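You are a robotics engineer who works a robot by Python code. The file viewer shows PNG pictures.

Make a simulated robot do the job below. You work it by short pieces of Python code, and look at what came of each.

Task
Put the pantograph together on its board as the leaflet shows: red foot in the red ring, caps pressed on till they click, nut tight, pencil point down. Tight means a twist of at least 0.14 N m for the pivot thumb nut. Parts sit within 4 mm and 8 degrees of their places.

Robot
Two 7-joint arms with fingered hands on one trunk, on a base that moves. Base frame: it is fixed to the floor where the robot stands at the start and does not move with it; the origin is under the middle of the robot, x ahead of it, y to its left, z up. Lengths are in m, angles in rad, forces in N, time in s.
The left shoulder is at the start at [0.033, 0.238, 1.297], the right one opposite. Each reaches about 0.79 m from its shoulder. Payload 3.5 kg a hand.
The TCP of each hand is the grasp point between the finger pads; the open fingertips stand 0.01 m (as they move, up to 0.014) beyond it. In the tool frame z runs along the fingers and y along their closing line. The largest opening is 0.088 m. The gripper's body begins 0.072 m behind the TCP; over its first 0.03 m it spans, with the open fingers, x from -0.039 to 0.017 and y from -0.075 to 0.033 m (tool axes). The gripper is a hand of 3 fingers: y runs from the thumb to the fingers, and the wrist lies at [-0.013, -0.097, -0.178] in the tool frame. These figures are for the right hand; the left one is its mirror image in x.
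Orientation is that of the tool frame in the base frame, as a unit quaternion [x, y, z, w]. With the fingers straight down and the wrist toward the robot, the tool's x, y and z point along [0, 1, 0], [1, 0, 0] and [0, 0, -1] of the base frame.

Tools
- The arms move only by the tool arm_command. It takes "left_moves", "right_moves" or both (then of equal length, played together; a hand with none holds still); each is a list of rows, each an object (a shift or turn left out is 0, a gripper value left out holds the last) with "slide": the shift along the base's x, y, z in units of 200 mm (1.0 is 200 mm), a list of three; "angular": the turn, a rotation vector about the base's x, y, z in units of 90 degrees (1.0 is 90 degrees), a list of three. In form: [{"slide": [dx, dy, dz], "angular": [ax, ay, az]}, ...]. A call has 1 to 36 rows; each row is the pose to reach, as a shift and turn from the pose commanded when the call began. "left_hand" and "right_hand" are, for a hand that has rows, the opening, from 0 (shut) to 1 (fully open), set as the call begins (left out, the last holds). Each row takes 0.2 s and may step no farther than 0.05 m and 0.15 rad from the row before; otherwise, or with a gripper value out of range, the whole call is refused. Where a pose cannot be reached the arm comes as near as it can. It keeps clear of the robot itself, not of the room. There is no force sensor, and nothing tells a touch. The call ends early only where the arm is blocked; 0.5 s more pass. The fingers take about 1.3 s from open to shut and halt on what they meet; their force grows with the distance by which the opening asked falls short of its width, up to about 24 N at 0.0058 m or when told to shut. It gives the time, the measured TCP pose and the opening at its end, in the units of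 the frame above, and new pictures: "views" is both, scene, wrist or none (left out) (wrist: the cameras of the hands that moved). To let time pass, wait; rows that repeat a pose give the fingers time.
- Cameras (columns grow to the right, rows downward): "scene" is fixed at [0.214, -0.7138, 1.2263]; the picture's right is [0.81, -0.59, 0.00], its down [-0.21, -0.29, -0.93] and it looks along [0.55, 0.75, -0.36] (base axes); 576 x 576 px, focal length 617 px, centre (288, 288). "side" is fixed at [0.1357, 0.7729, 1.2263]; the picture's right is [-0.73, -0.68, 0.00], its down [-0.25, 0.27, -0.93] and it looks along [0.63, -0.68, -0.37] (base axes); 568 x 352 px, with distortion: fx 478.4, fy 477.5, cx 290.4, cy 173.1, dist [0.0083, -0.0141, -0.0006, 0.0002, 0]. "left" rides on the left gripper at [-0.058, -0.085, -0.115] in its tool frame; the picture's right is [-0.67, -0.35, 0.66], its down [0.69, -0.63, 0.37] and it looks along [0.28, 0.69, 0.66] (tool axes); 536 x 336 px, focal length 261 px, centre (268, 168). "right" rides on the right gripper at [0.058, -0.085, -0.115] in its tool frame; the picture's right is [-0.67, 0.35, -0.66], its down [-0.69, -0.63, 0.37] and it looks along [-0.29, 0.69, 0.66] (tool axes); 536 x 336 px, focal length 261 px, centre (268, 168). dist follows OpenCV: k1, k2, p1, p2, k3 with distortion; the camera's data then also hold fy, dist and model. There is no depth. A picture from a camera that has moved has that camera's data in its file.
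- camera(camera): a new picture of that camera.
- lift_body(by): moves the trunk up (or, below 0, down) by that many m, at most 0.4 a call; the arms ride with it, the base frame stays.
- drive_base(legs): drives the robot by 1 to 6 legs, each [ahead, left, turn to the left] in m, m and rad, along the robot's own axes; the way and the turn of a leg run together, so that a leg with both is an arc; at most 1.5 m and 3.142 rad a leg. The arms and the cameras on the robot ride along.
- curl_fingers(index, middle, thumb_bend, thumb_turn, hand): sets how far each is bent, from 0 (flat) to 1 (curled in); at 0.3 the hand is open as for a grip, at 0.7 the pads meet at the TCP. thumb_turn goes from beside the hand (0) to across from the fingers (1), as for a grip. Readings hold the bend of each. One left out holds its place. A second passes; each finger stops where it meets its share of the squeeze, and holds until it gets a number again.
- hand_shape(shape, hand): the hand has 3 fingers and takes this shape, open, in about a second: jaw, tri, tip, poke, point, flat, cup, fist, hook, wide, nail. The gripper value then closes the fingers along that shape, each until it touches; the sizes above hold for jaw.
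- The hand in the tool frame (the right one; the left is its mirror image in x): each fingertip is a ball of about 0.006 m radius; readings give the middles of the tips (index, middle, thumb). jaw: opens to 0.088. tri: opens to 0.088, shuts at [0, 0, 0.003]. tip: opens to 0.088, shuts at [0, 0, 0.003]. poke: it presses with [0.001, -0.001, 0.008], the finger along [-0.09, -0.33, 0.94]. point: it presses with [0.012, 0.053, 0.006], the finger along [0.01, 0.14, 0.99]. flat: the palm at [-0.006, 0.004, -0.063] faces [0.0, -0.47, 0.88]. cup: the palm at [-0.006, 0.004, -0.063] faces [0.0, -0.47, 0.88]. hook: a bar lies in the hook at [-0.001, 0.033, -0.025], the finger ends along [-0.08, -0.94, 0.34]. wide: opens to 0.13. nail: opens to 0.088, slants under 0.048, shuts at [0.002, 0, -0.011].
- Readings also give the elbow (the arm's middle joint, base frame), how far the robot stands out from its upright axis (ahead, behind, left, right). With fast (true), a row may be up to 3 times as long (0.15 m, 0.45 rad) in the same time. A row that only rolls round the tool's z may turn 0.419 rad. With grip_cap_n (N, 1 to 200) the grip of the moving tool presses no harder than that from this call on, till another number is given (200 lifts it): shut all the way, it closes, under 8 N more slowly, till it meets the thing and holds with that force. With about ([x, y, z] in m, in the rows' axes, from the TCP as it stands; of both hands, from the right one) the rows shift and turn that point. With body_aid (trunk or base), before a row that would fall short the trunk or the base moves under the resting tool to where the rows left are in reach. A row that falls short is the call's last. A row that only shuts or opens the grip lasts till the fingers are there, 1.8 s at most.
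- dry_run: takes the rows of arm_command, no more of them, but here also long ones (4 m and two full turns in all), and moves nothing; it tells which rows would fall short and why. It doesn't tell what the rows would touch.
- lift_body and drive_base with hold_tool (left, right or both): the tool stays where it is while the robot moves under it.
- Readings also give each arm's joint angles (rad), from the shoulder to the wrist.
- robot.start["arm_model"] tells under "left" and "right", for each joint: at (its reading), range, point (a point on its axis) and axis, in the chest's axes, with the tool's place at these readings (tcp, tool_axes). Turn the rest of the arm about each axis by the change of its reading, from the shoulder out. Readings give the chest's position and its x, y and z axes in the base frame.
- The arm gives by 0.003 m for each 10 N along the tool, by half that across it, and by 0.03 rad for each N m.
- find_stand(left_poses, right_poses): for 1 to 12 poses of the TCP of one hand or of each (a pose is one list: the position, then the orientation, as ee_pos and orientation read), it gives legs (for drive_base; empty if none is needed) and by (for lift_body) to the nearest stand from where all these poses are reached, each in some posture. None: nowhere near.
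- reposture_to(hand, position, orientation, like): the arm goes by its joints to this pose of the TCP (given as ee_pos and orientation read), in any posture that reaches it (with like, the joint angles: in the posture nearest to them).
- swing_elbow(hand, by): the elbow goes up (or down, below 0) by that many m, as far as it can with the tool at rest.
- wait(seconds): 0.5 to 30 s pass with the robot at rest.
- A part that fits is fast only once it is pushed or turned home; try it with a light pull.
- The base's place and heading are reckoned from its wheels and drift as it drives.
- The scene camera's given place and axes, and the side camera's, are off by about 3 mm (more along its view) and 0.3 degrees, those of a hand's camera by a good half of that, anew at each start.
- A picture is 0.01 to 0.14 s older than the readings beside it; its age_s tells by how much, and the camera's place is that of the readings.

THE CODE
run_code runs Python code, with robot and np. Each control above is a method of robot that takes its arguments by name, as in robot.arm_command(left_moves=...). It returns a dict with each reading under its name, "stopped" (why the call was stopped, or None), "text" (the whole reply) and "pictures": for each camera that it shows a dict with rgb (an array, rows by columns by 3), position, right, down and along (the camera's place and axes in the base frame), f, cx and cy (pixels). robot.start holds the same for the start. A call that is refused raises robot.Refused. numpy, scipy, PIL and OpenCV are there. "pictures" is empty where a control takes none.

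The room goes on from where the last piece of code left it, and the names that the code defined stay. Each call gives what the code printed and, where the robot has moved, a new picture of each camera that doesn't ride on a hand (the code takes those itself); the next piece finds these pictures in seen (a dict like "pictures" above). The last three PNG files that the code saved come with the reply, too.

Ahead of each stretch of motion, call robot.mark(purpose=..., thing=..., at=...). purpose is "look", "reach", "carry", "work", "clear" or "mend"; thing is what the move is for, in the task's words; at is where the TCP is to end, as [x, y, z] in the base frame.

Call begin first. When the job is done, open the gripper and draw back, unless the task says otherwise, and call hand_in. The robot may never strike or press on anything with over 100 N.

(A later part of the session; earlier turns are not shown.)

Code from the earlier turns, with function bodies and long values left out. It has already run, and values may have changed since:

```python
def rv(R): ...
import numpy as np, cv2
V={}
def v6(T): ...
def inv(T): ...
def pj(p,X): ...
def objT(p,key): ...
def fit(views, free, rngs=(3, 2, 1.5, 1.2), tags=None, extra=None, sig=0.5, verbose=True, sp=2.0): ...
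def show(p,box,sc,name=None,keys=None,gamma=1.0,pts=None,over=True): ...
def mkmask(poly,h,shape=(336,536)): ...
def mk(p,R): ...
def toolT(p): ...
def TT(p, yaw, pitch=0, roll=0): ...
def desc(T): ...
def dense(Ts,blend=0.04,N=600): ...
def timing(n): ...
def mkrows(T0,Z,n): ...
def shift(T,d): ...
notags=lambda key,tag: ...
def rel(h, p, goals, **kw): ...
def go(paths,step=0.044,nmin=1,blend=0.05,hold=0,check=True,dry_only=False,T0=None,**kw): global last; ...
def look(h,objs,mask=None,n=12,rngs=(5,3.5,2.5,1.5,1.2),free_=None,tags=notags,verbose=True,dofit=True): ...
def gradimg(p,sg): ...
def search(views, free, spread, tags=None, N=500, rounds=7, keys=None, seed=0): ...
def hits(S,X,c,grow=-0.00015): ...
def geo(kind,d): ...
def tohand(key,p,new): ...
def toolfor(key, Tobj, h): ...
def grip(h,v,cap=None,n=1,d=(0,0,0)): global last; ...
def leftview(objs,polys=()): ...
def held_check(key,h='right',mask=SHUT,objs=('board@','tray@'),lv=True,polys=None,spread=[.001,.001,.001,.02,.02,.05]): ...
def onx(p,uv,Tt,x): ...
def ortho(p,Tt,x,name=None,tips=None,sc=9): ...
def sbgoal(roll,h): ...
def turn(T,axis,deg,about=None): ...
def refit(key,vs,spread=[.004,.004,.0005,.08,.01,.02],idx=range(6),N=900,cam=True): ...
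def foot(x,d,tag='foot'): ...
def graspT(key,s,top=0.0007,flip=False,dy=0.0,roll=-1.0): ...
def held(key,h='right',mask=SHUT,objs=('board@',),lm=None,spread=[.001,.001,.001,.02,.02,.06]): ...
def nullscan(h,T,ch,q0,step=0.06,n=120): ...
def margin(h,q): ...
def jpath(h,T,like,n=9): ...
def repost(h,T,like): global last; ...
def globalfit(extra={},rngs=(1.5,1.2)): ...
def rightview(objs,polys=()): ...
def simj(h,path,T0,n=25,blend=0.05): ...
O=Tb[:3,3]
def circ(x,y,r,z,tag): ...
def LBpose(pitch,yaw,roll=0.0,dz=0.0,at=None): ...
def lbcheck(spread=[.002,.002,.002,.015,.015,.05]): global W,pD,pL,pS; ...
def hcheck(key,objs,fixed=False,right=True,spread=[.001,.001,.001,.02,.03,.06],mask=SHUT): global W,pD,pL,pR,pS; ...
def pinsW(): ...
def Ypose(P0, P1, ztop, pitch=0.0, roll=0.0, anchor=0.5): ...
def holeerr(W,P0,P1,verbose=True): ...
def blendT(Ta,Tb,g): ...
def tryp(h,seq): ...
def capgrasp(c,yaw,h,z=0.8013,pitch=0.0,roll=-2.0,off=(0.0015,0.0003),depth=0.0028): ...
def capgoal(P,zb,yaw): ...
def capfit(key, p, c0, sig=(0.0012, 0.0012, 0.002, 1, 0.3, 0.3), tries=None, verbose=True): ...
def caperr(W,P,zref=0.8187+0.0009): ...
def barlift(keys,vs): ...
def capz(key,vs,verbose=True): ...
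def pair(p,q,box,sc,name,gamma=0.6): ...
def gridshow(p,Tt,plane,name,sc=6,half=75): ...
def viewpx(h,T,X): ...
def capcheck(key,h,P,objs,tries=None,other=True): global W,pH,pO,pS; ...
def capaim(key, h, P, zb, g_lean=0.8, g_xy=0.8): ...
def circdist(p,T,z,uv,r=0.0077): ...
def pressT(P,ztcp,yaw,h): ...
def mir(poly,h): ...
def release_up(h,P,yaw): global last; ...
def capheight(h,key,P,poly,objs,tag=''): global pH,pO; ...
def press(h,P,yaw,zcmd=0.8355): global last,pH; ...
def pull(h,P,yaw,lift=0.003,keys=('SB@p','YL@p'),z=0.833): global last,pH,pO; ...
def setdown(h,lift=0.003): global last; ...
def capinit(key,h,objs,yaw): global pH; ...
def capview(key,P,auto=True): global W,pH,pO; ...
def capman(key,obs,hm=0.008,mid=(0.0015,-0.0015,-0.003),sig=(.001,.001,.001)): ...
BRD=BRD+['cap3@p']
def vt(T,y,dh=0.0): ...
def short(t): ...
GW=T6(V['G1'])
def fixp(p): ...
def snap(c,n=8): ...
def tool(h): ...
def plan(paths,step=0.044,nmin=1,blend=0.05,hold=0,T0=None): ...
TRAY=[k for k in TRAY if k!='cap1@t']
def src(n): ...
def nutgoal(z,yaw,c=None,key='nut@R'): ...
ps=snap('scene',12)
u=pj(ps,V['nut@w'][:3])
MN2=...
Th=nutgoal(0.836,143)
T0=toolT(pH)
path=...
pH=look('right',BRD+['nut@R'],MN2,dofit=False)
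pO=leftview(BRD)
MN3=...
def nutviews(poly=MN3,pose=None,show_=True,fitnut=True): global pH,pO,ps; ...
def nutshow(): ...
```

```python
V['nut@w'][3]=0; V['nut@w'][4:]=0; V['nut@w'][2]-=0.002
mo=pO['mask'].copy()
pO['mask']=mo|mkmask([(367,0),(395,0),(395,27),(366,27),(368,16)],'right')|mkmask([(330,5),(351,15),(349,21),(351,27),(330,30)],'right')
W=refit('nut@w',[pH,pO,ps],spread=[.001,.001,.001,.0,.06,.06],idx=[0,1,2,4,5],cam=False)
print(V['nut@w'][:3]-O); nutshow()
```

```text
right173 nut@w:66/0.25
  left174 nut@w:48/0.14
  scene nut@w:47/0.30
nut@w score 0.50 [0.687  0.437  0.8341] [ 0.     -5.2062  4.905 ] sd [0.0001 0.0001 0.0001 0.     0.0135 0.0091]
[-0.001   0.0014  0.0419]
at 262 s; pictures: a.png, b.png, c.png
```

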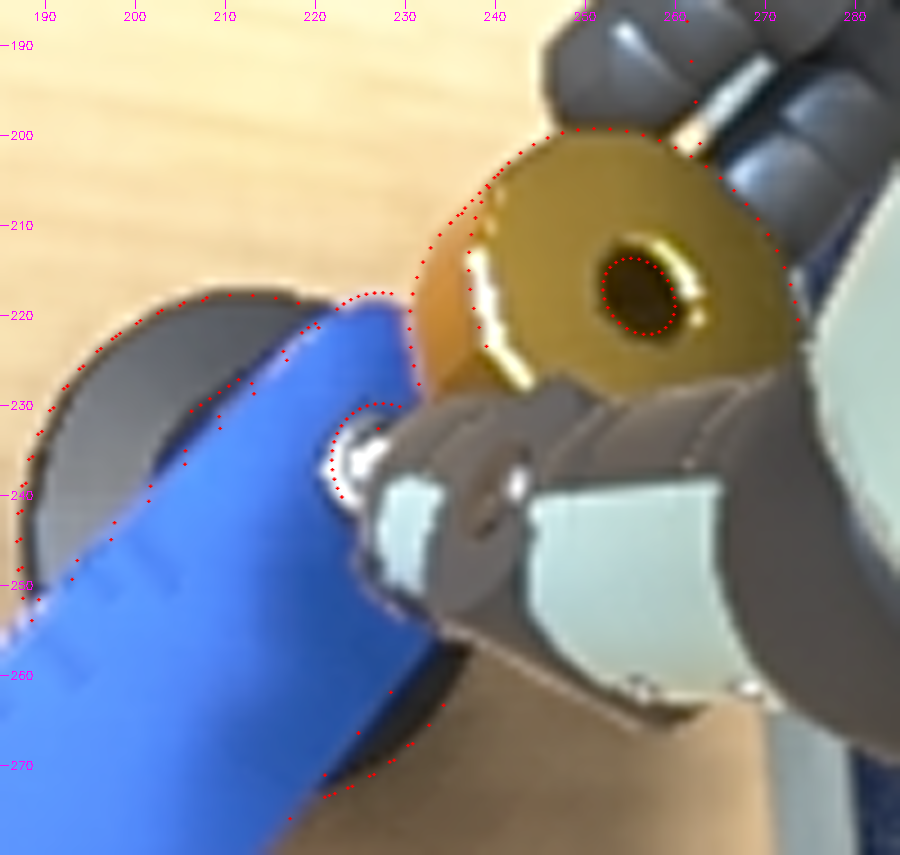

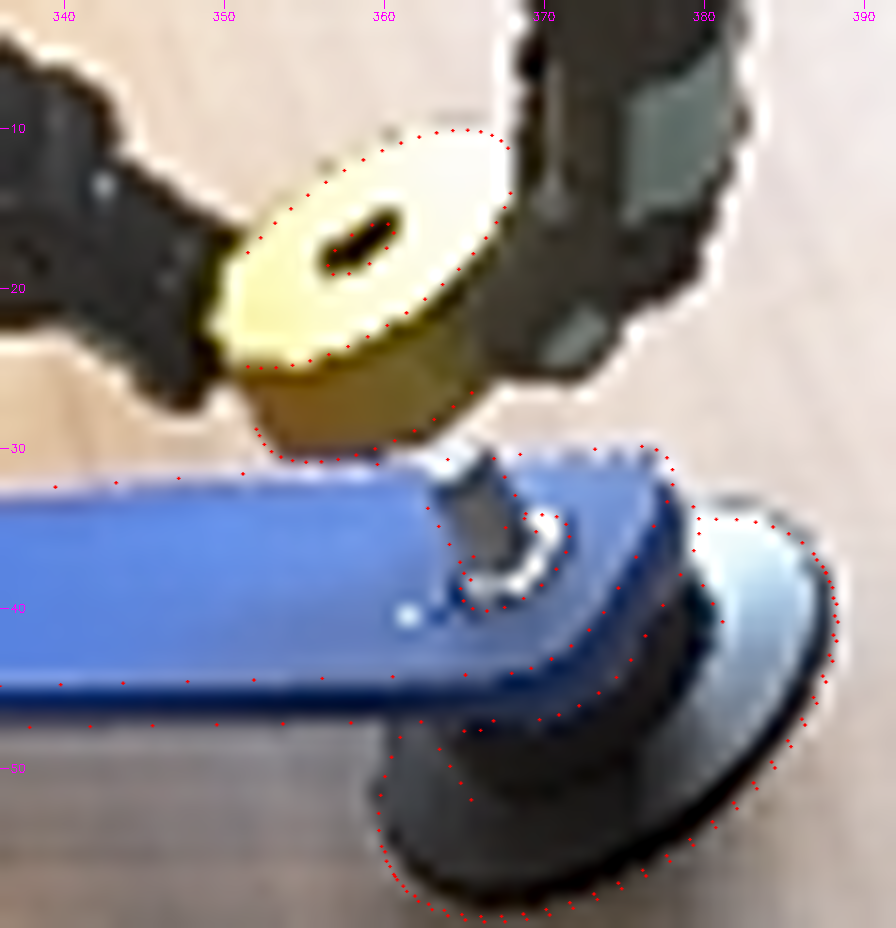

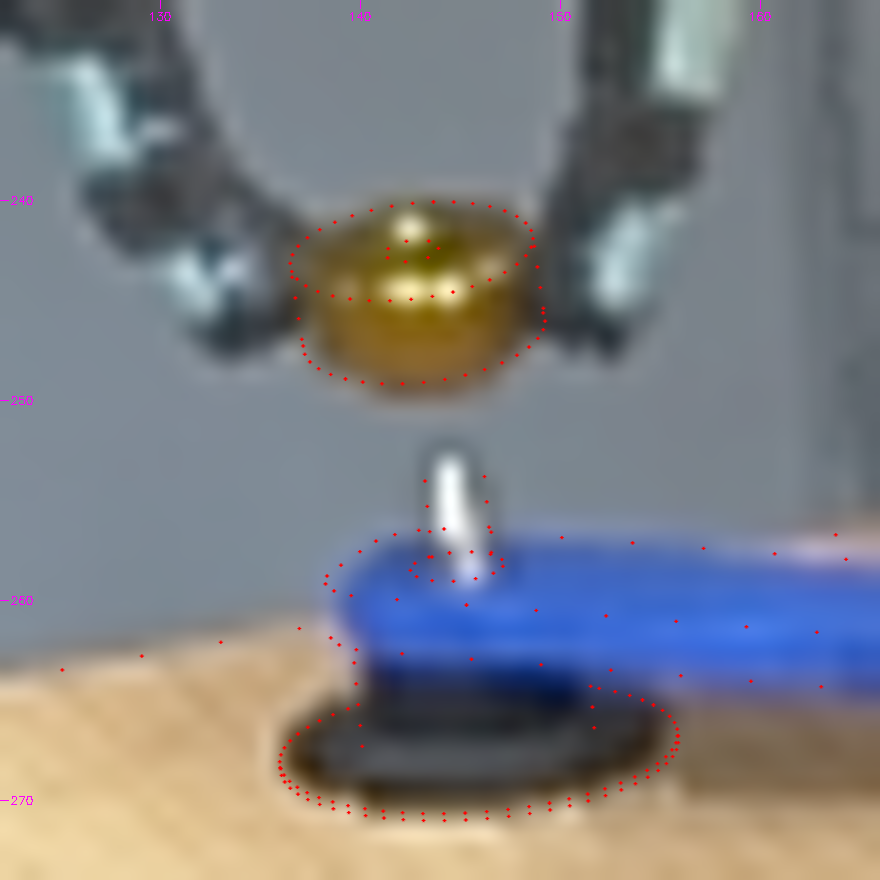

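```python
tohand('nut@w',pH,'nut@R'); print(V['nut@R'])
Th=nutgoal(0.8293,143); T0=toolT(pH); print(desc(T0)); print(desc(Th))
go({'right':[Th]},T0={'right':T0},nmin=3)
nutviews()
V['nut@w']=v6(objT(pH,'nut@R')); print(V['nut@w'][:3]-O,np.degrees(V['nut@w'][3:])); nutshow()
```

```text
[ 0.0001 -0.0043 -0.0146 -2.5011 -0.1707  0.1603]
p=[0.6847 0.4351 0.8509] yaw=142.63 tilt(about x -1.21, about y 6.12)
p=[0.6873 0.4351 0.8464] yaw=143.00 tilt(about x -2.34, about y 13.18)
Traceback (most recent call last):
  File "code181", line 3, in <module>
    go({'right':[Th]},T0={'right':T0},nmin=3)
    ~~^^^^^^^^^^^^^^^^^^^^^^^^^^^^^^^^^^^^^^^
  File "code23", line 21, in go
    if not t.startswith('every row'): raise RuntimeError(t)
                                      ^^^^^^^^^^^^^^^^^^^^^
RuntimeError: right hand would fall short: row 2, 3 (row 2: the arm is stretched; short by 0.003 m and 0.07 rad; the last pose is in reach with the trunk moved by -0.15 m; with body_aid the robot looks for a place from which the rows are in reach)
right fingertips at the last pose, as now bent (base frame): [[0.67, 0.439, 0.842], [0.678, 0.45, 0.839], [0.699, 0.423, 0.84]]
at 262 s; pictures: scene, side
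```

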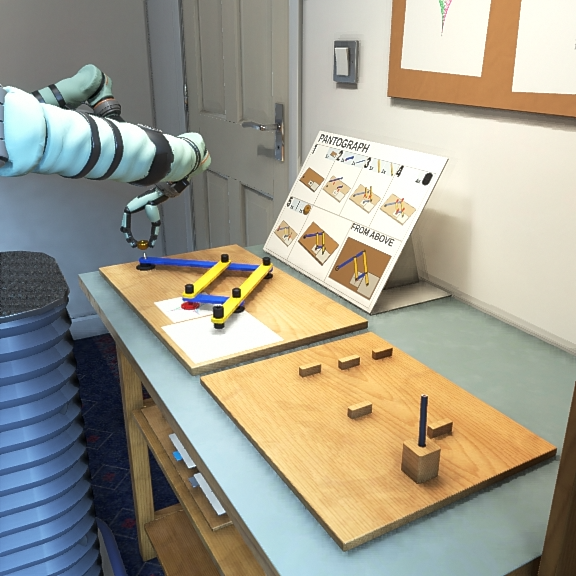

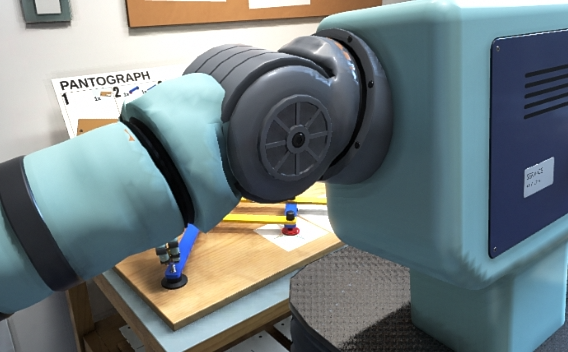

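```python
for ya in (135,128,120,112,105,95):
    print(ya,tryp('right',[nutgoal(0.8293,ya),nutgoal(0.812,ya)])[:120],'|',tryp('right',[nutgoal(0.8293,ya),nutgoal(0.812,ya),nutgoal(0.812,60),nutgoal(0.812,-10)])[:60],'|',tryp('right',[nutgoal(0.8293,ya),nutgoal(0.812,ya),nutgoal(0.812,60),nutgoal(0.812,-30)])[:60])
```

```text
135 right hand would fall short: row 1, 2 (row 1: the arm would meet the robot's body; short by 0.003 m and 0.087 rad; the l | right hand would fall short: row 1, 2 (row 1: the arm would  | right hand would fall short: row 1, 2 (row 1: the arm would 
128 every row is in reach | every row is in reach | every row is in reach
120 every row is in reach | every row is in reach | every row is in reach
112 every row is in reach | every row is in reach | every row is in reach
105 every row is in reach | every row is in reach | every row is in reach
95 every row is in reach | every row is in reach | every row is in reach
at 262 s; pictures: scene, side
```

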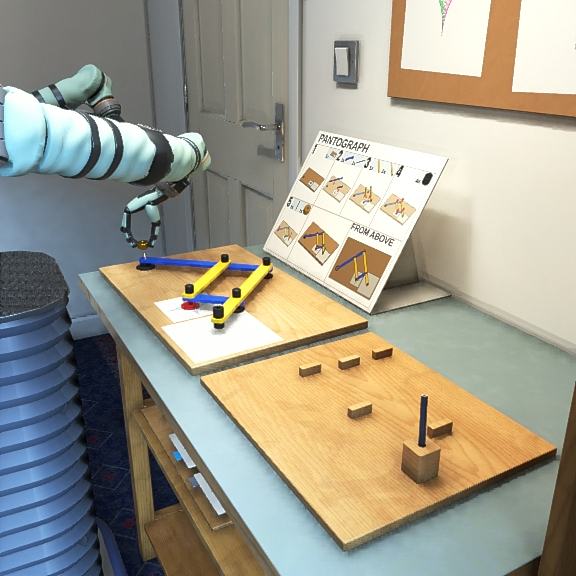

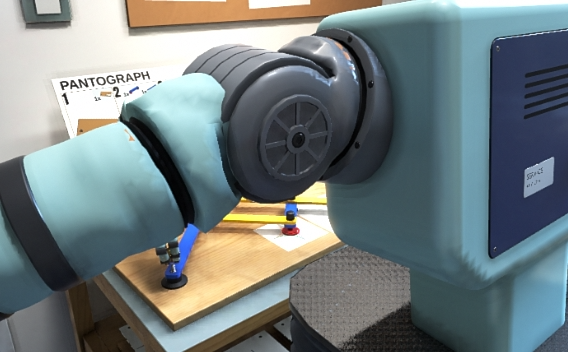

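```python
Th=nutgoal(0.8295,124); T0=toolT(pH); print(desc(Th))
go({'right':[Th]},T0={'right':T0},nmin=3)
nutviews()
V['nut@w']=v6(objT(pH,'nut@R')); print(V['nut@w'][:3]-O,np.degrees(V['nut@w'][3:])); nutshow()
```

```text
p=[0.6872 0.4354 0.8466] yaw=124.00 tilt(about x -2.34, about y 13.18)
right p=[0.6851 0.4333 0.8464] yaw=123.77 tilt(about x -2.52, about y 12.93) | err mm [-2.05 -2.04 -0.2 ] mrad [ 5.  -2.  -4.2] | ee-cam [-0.8  1.1 -1.9] w 0.0174 elbow [0.6024, 0.1591, 1.0688] tips [[0.0056, 0.0148, 0.0035], [-0.0099, 0.0149, 0.0043], [0.0005, -0.0175, 0.0033]]
t 263.2 chest [0.306, 0.3036, 1.136] base [0.2877, 0.3042, -0.154]
  right175 board@:81/0.22 LB@p:43/0.21
right175 n [ 0.0004  0.0015 -0.     -0.0013  0.0003 -0.0003] sd [0.0002 0.0003 0.0003 0.0009 0.0012 0.0013] p=[0.6866 0.4334 0.8458] yaw=123.80 tilt(about x -2.50, about y 12.86)
[-0.0005 -0.0019  0.0366] [-18.4021  -0.0681   0.3517]
at 263 s; pictures: scene, side, a.png, b.png, c.png
```

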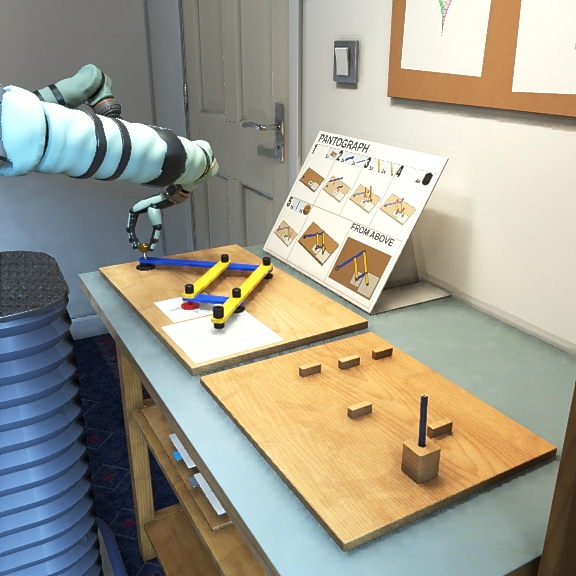

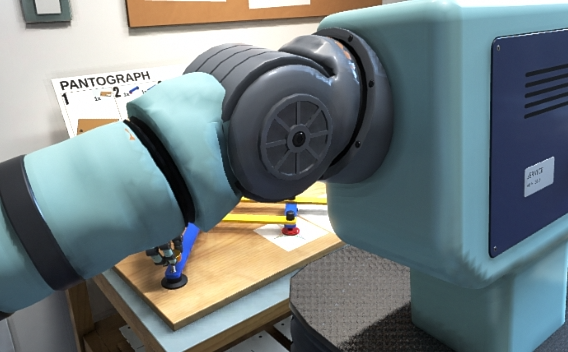

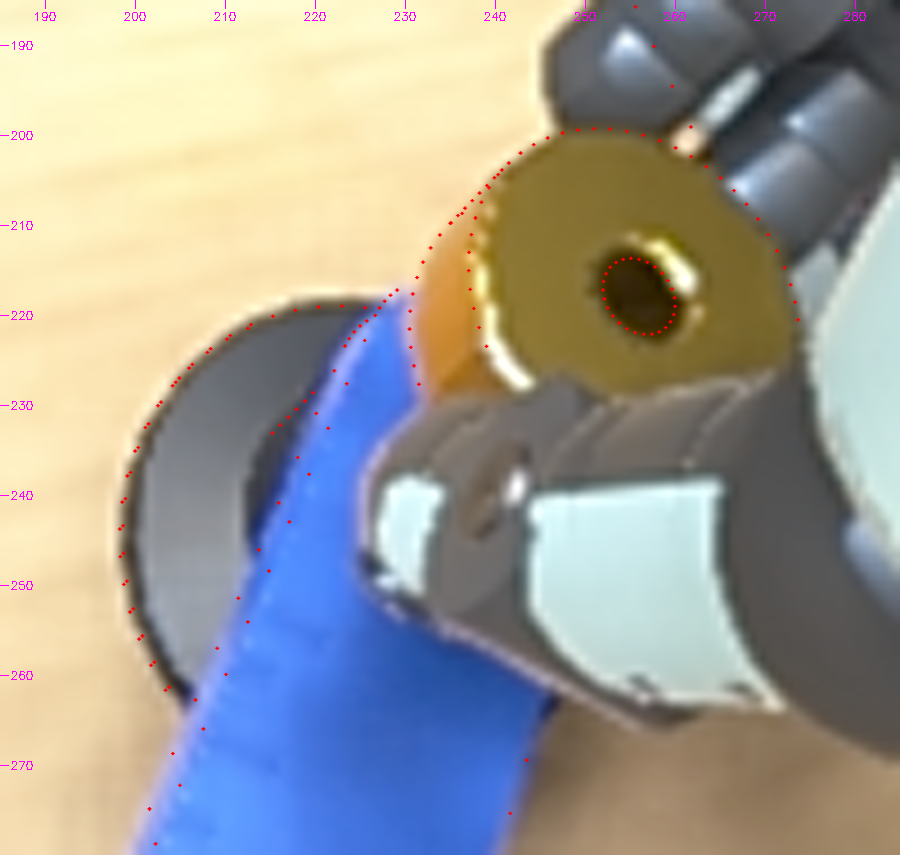

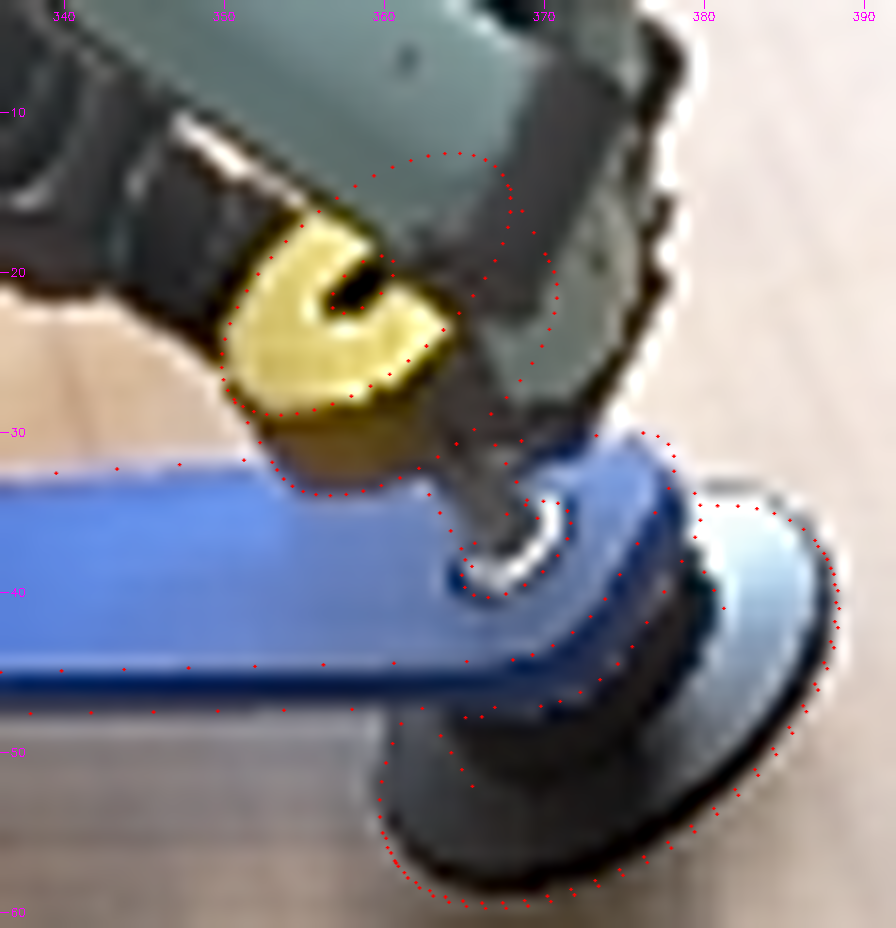

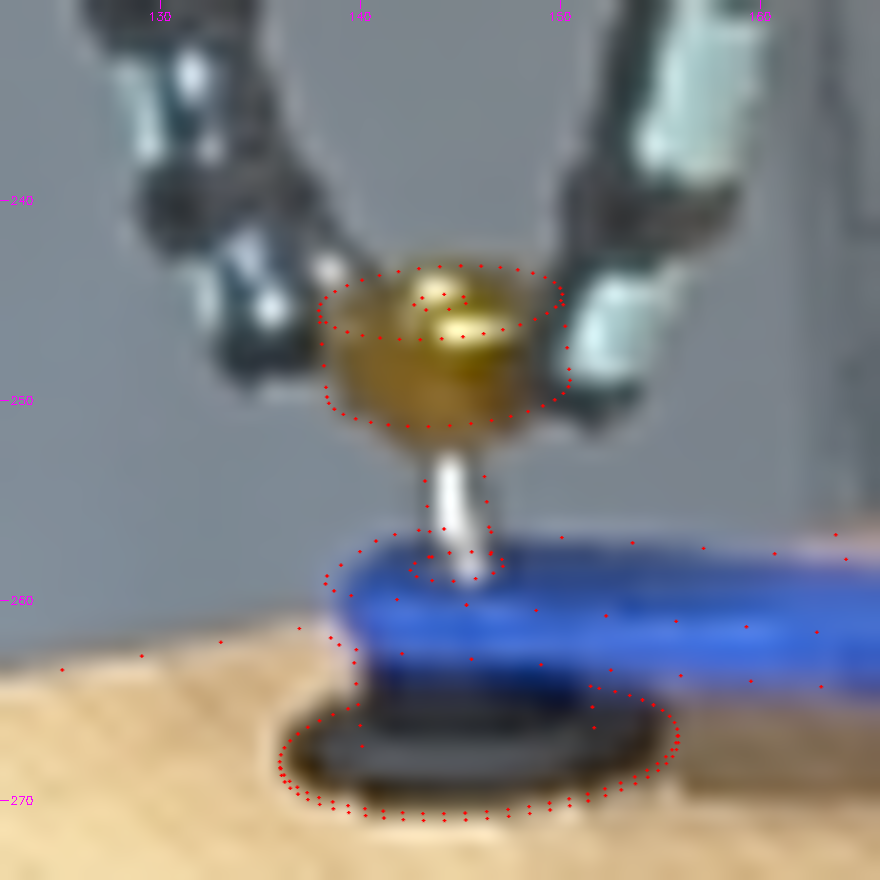

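```python
dx,dy=0.0004,0.0016
rows=[[dx,dy,0],[dx,dy,-0.0012],[dx,dy,-0.0035],[dx,dy,-0.006],[dx,dy,-0.008]]
last=robot.arm_command(right_moves=[{'slide':[x/0.2 for x in r]} for r in rows]); print(last['stopped'],last['right_grip_width'],last['right_fingertips'])
nutviews()
V['nut@w']=v6(objT(pH,'nut@R')); print(V['nut@w'][:3]-O,np.degrees(V['nut@w'][3:])); nutshow()
```

```text
None 0.0174 [[0.0056, 0.0148, 0.0035], [-0.0099, 0.0149, 0.0043], [0.0005, -0.0175, 0.0033]]
  right177 board@:82/0.21 LB@p:56/0.18
right177 n [-0.0007  0.0009 -0.002   0.0002 -0.0002 -0.0004] sd [0.0002 0.0003 0.0003 0.0009 0.0012 0.0013] p=[0.6876 0.4347 0.8372] yaw=123.90 tilt(about x -2.57, about y 12.83)
[ 0.0005 -0.0005  0.028 ] [-18.3043  -0.0371   0.4197]
at 265 s; pictures: scene, side, a.png, b.png, c.png
```

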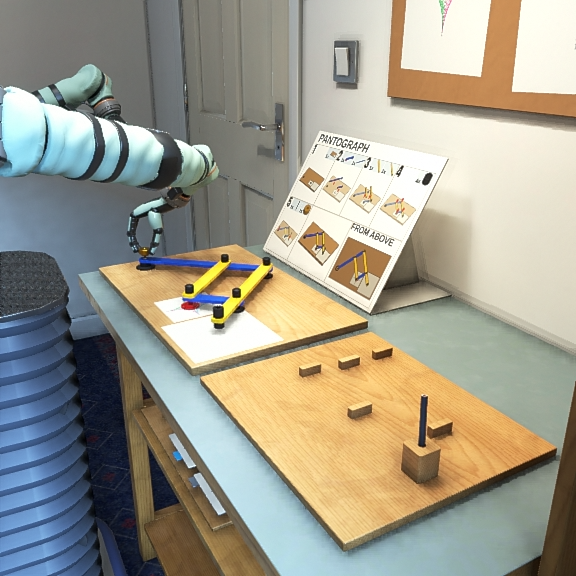

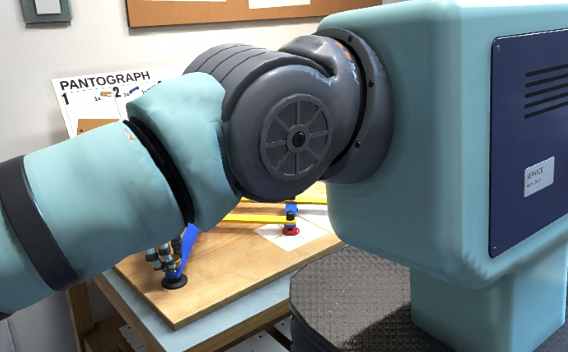

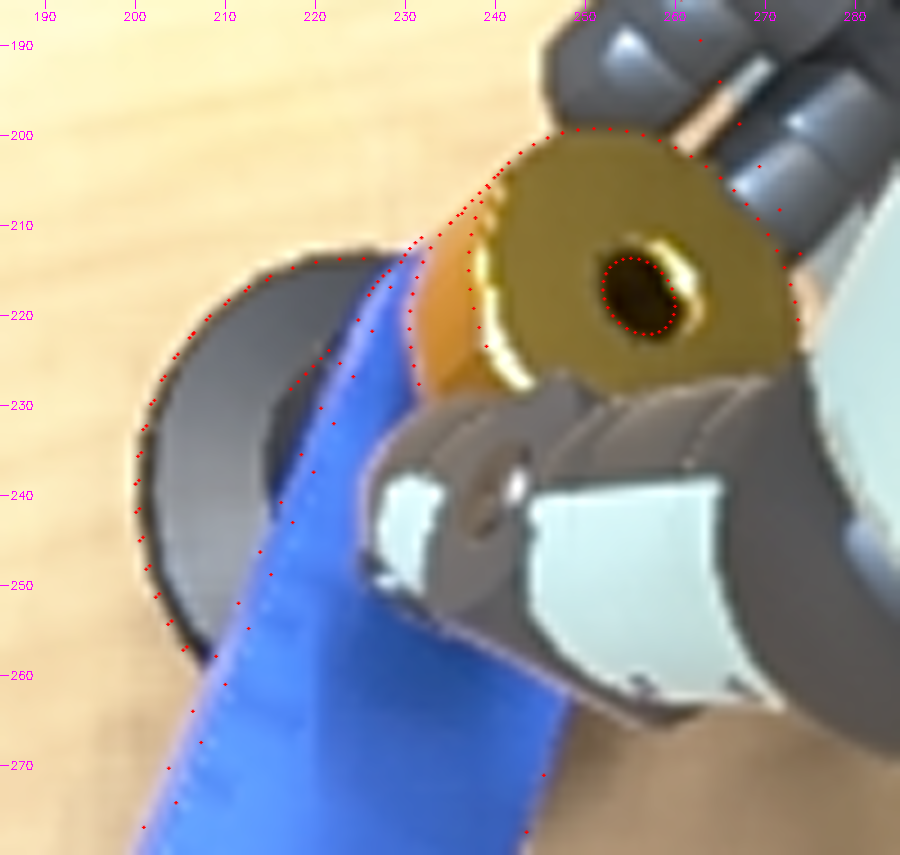

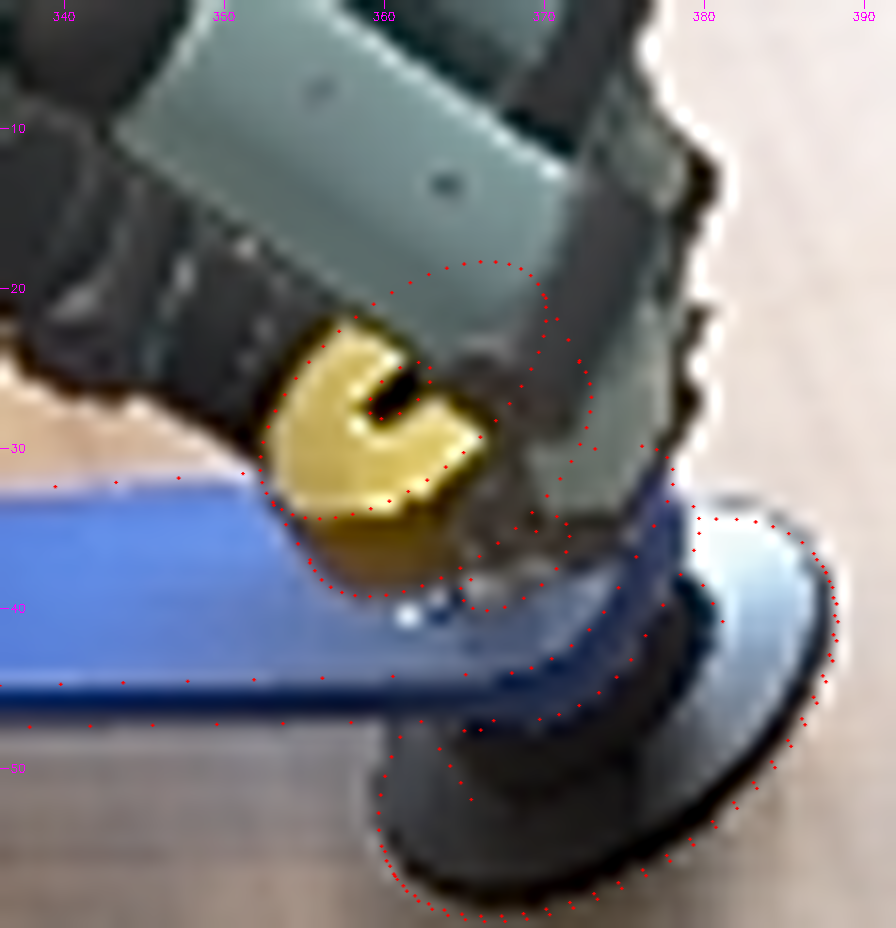

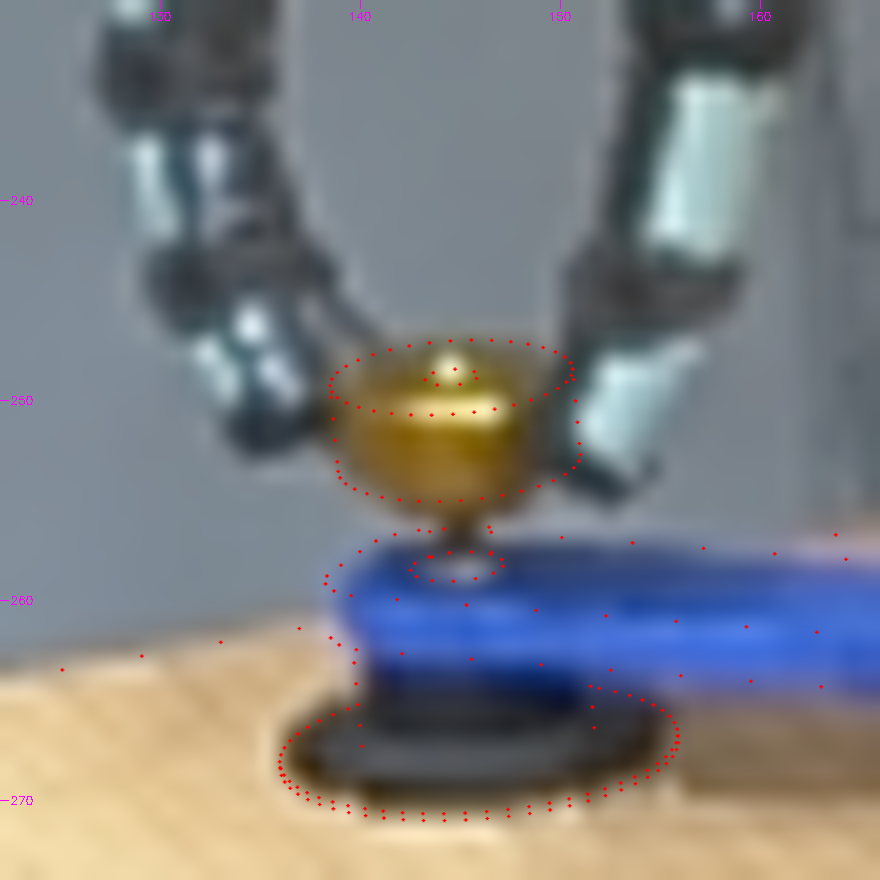

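```python
dx,dy=-0.0003,0.0003
rows=[[dx,dy,-0.0015],[dx,dy,-0.0035],[dx,dy,-0.005]]
last=robot.arm_command(right_moves=[{'slide':[x/0.2 for x in r]} for r in rows]); print(last['stopped'],last['right_grip_width'],last['right_fingertips'])
nutviews()
V['nut@w']=v6(objT(pH,'nut@R')); print(V['nut@w'][:3]-O,np.degrees(V['nut@w'][3:])); nutshow()
```

```text
None 0.0174 [[0.0056, 0.0148, 0.0035], [-0.009, 0.0147, 0.0022], [0.0005, -0.0175, 0.0033]]
  right179 board@:80/0.25 LB@p:50/0.25
right179 n [-0.0009  0.0004 -0.0014 -0.0008  0.0005 -0.0001] sd [0.0002 0.0003 0.0003 0.0009 0.0012 0.0013] p=[0.6877 0.4352 0.8323] yaw=123.89 tilt(about x -2.42, about y 13.39)
[ 0.0005 -0.0002  0.0231] [-18.2976   0.1916  -0.1118]
at 266 s; pictures: scene, side, a.png, b.png, c.png
```

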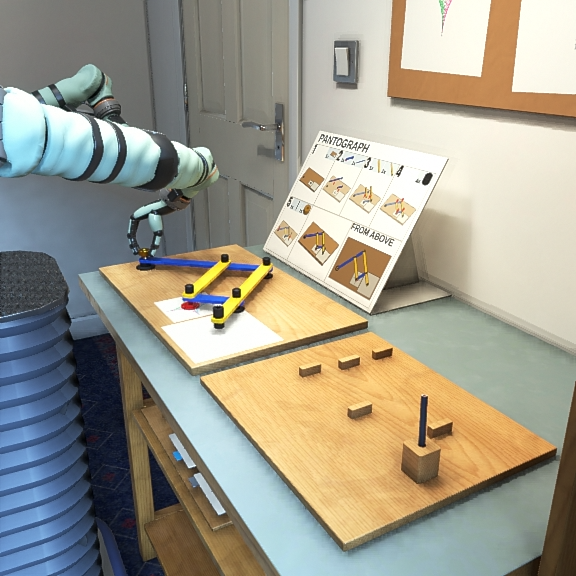

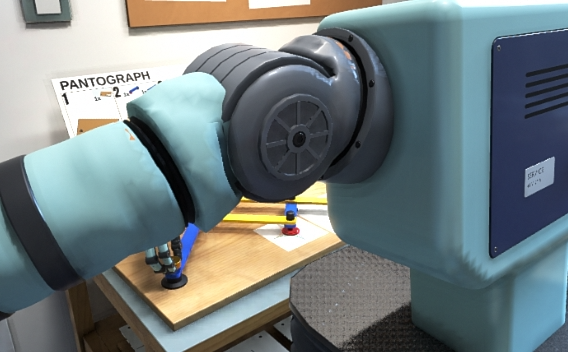

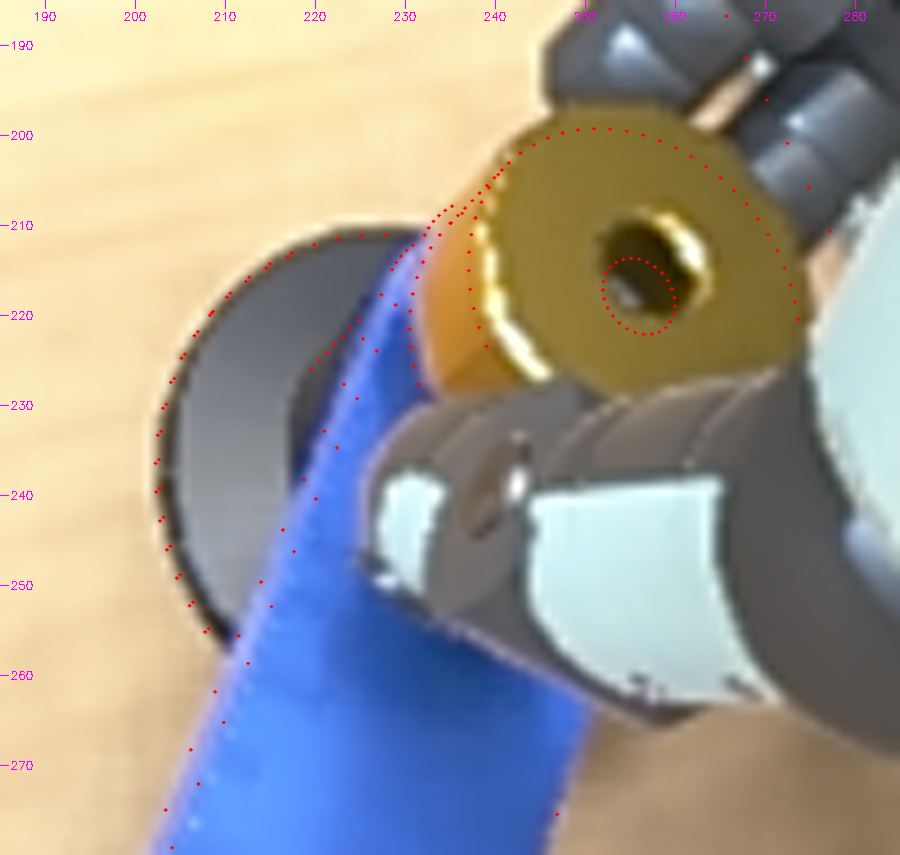

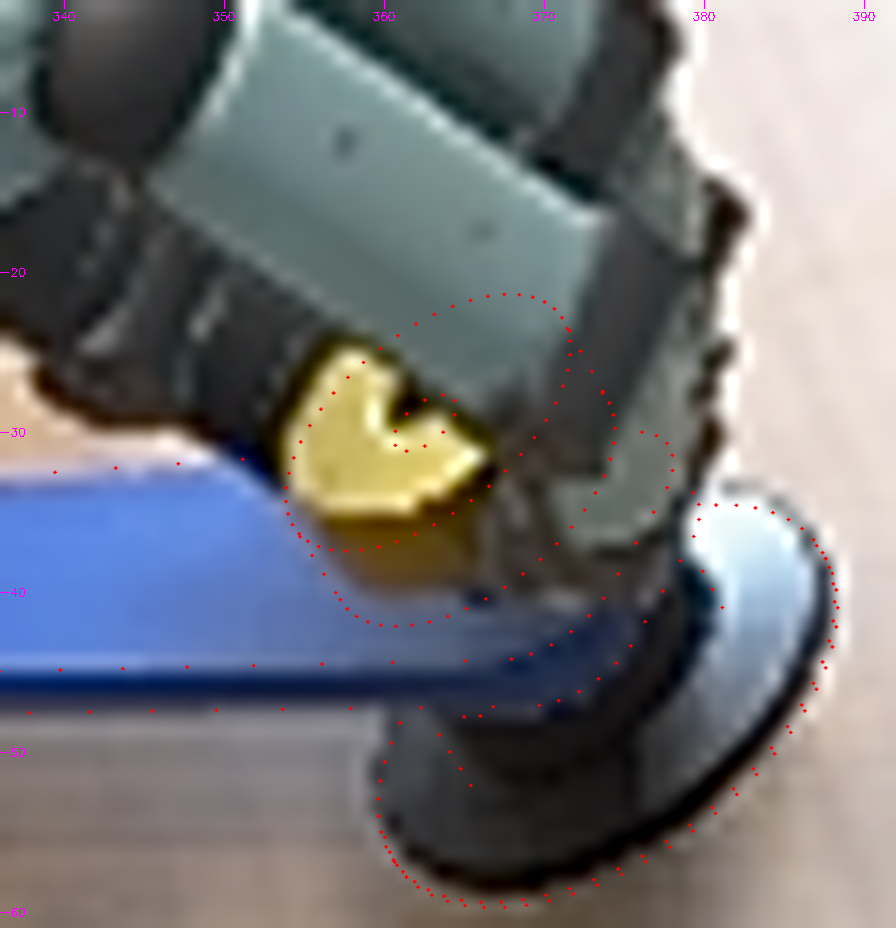

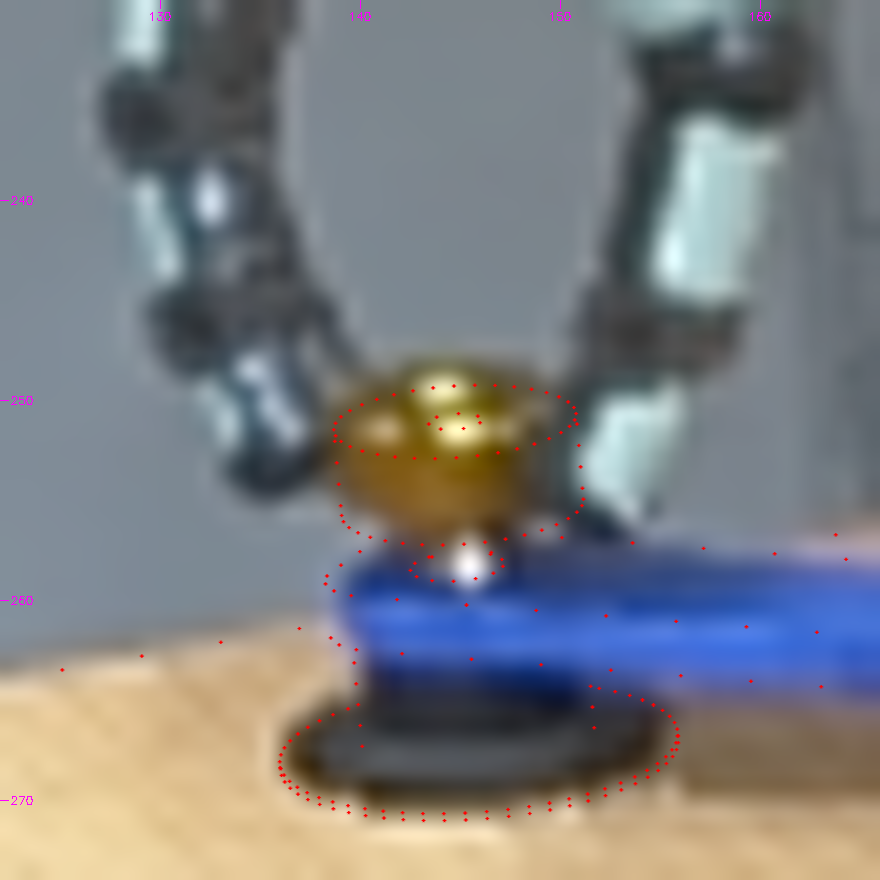

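```python
V['nut@w'][2]+=0.0023; V['nut@w'][3]=0
pO['mask']=pO['mask']|mkmask([(340,0),(395,0),(395,30),(376,41),(366,41),(367,31),(358,23),(353,30),(340,28)],'right')
W=refit('nut@w',[pH,pO,ps],spread=[.0006,.0006,.001,.0,.03,.03],idx=[0,1,2,4,5],cam=False)
print(V['nut@w'][:3]-O); nutshow()
```

```text
right179 nut@w:68/0.35
  left180 nut@w:28/0.19
  scene nut@w:49/0.46
nut@w score 0.49 [0.6879 0.4358 0.8175] [-0.     -2.3075  1.2141] sd [0.0002 0.0002 0.0002 0.     0.0154 0.0108]
[-0.0002  0.0002  0.0253]
at 266 s; pictures: a.png, b.png, c.png
```

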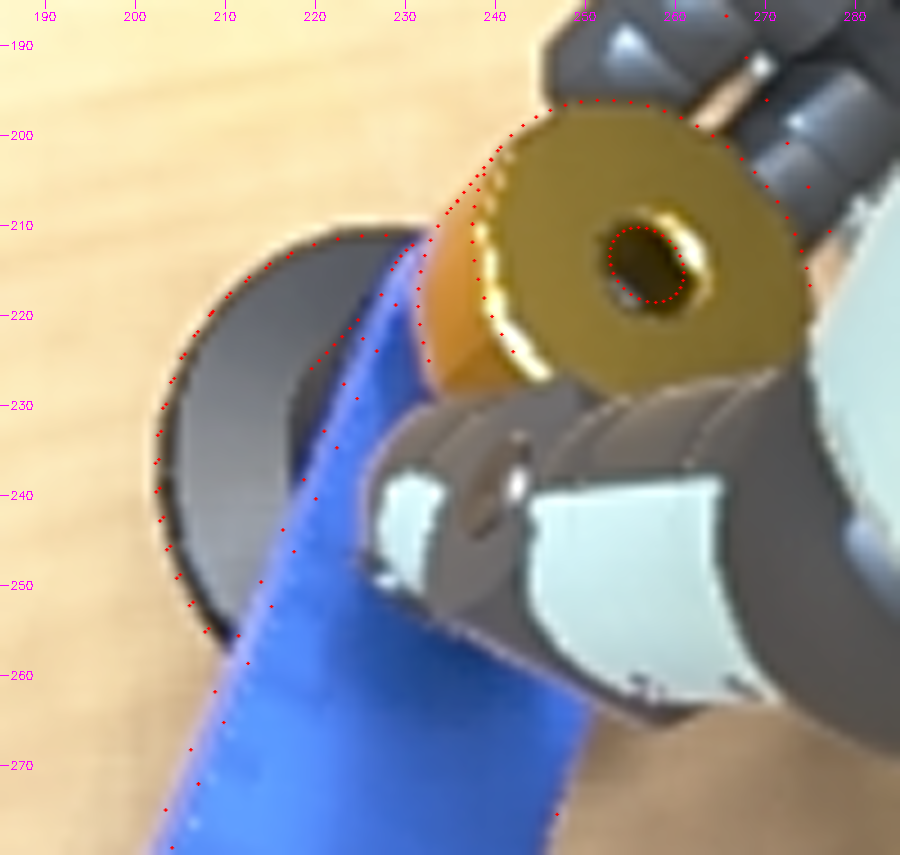

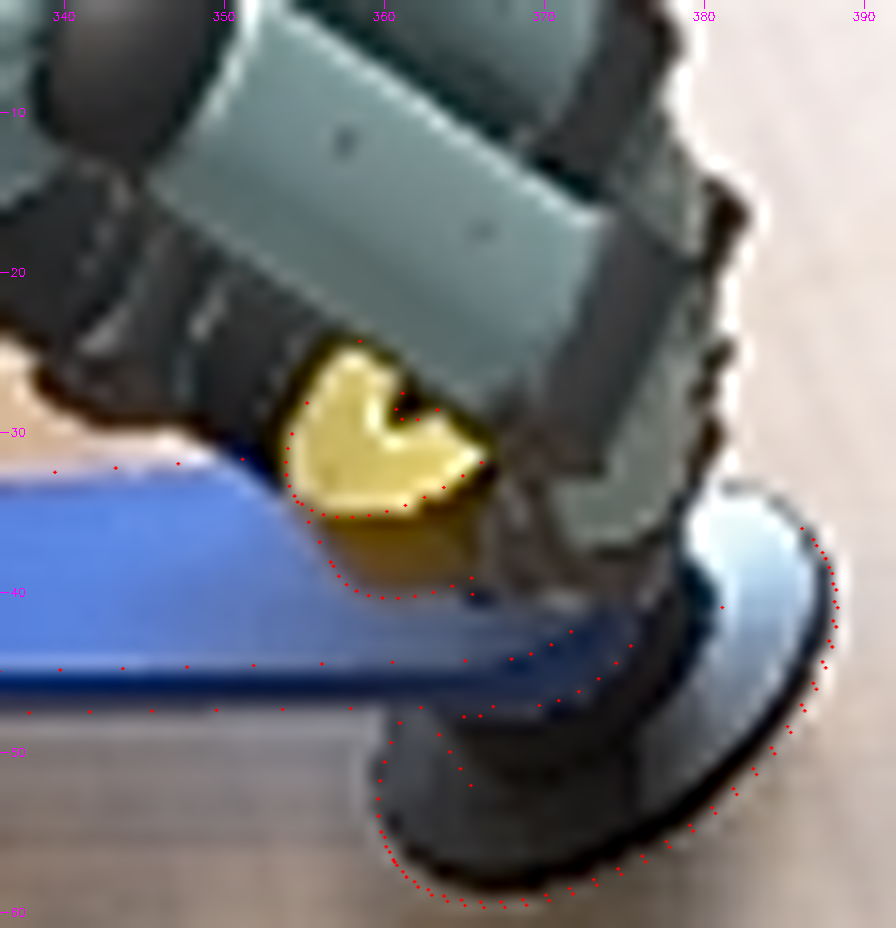

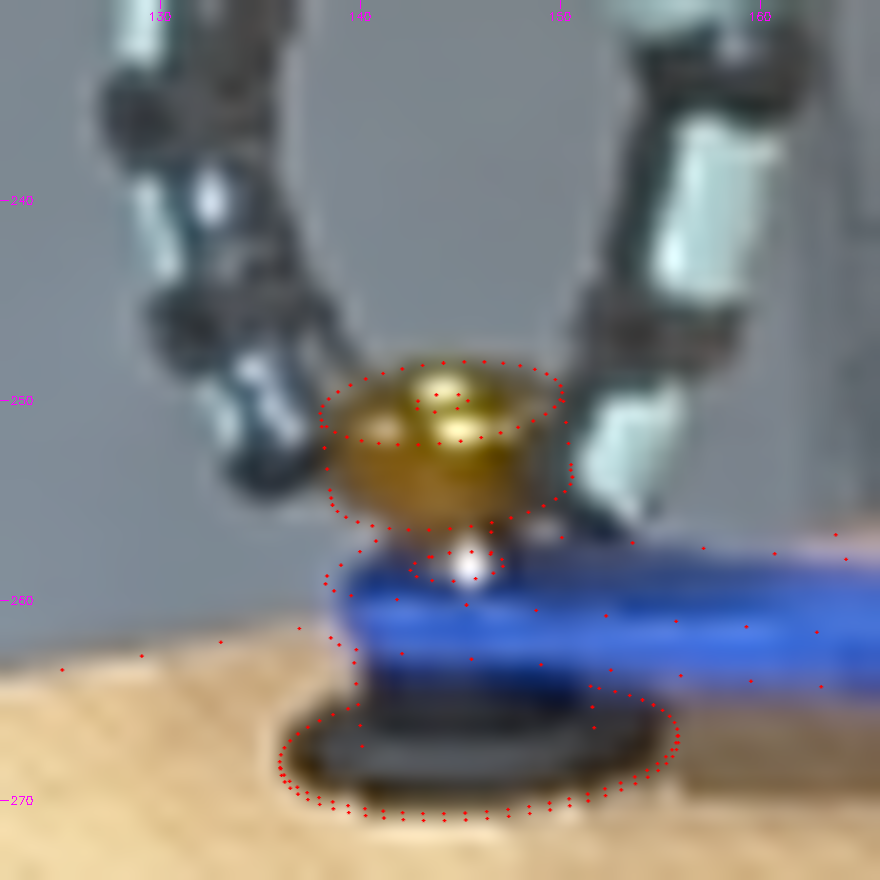

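```python
tohand('nut@w',pH,'nut@R'); T0=toolT(pH)
def strokeposes(y0,y1,z0,z1,key='nut@R'):
    n=int(np.ceil(abs(y1-y0)/7.5)); return [nutgoal(z0+(z1-z0)*i/n,y0+(y1-y0)*i/n,key=key) for i in range(1,n+1)]
def rowsto(T0,Ts):
    I=inv(GW); A=I@T0; out=[]
    for T in Ts:
        B=I@T; out.append({'slide':[float(v) for v in (B[:3,3]-A[:3,3])/0.2],'angular':[float(v) for v in rv(B[:3,:3]@A[:3,:3].T)/(np.pi/2)]})
    return out
Ts=strokeposes(124,-28,0.8175,0.8163); print(desc(T0)); print(desc(Ts[0])); print(desc(Ts[-1]),len(Ts))
mv=rowsto(T0,Ts); t=robot.dry_run(right_moves=mv)['text']; print(t[:200])
NUTH=[('set',pH,pO,ps,V['nut@w'].copy())]
if t.startswith('every'):
    robot.mark(purpose='work',thing='pivot thumb nut',at=[float(v) for v in Ts[-1][:3,3]])
    last=robot.arm_command(right_moves=mv); print(last['stopped'],last['right_grip_width'],last['right_fingertips'],last['time'])
    nutviews()
    V['nut@w']=v6(objT(pH,'nut@R')); print(V['nut@w'][:3]-O,np.degrees(V['nut@w'][3:])); nutshow()
```

```text
p=[0.6877 0.4352 0.8323] yaw=123.89 tilt(about x -2.42, about y 13.39)
p=[0.6885 0.4353 0.8323] yaw=116.76 tilt(about x -2.70, about y 15.99)
p=[0.6876 0.4356 0.8312] yaw=-28.00 tilt(about x -2.70, about y 15.99) 21
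every row is in reach
right fingertips at the last pose, as now bent (base frame): [[0.701, 0.435, 0.828], [0.695, 0.423, 0.825], [0.67, 0.446, 0.826]]
None 0.016 [[0.0052, 0.0162, 0.0046], [-0.0086, 0.0163, 0.0044], [0.0, -0.0172, 0.0029]] 270.3
  right181 board@:147/0.28 LB@p:33/0.29 cap0@p:8/0.31
right181 n [ 0.0008  0.0014  0.001  -0.0003  0.0013 -0.001 ] sd [0.0002 0.0002 0.0002 0.0009 0.0009 0.0009] p=[0.6857 0.4341 0.8314] yaw=-28.26 tilt(about x -2.52, about y 15.70)
[-0.002  -0.0016  0.0244] [-152.0211   -0.3387    0.0058]
at 270 s; pictures: scene, side, a.png, b.png, c.png
```

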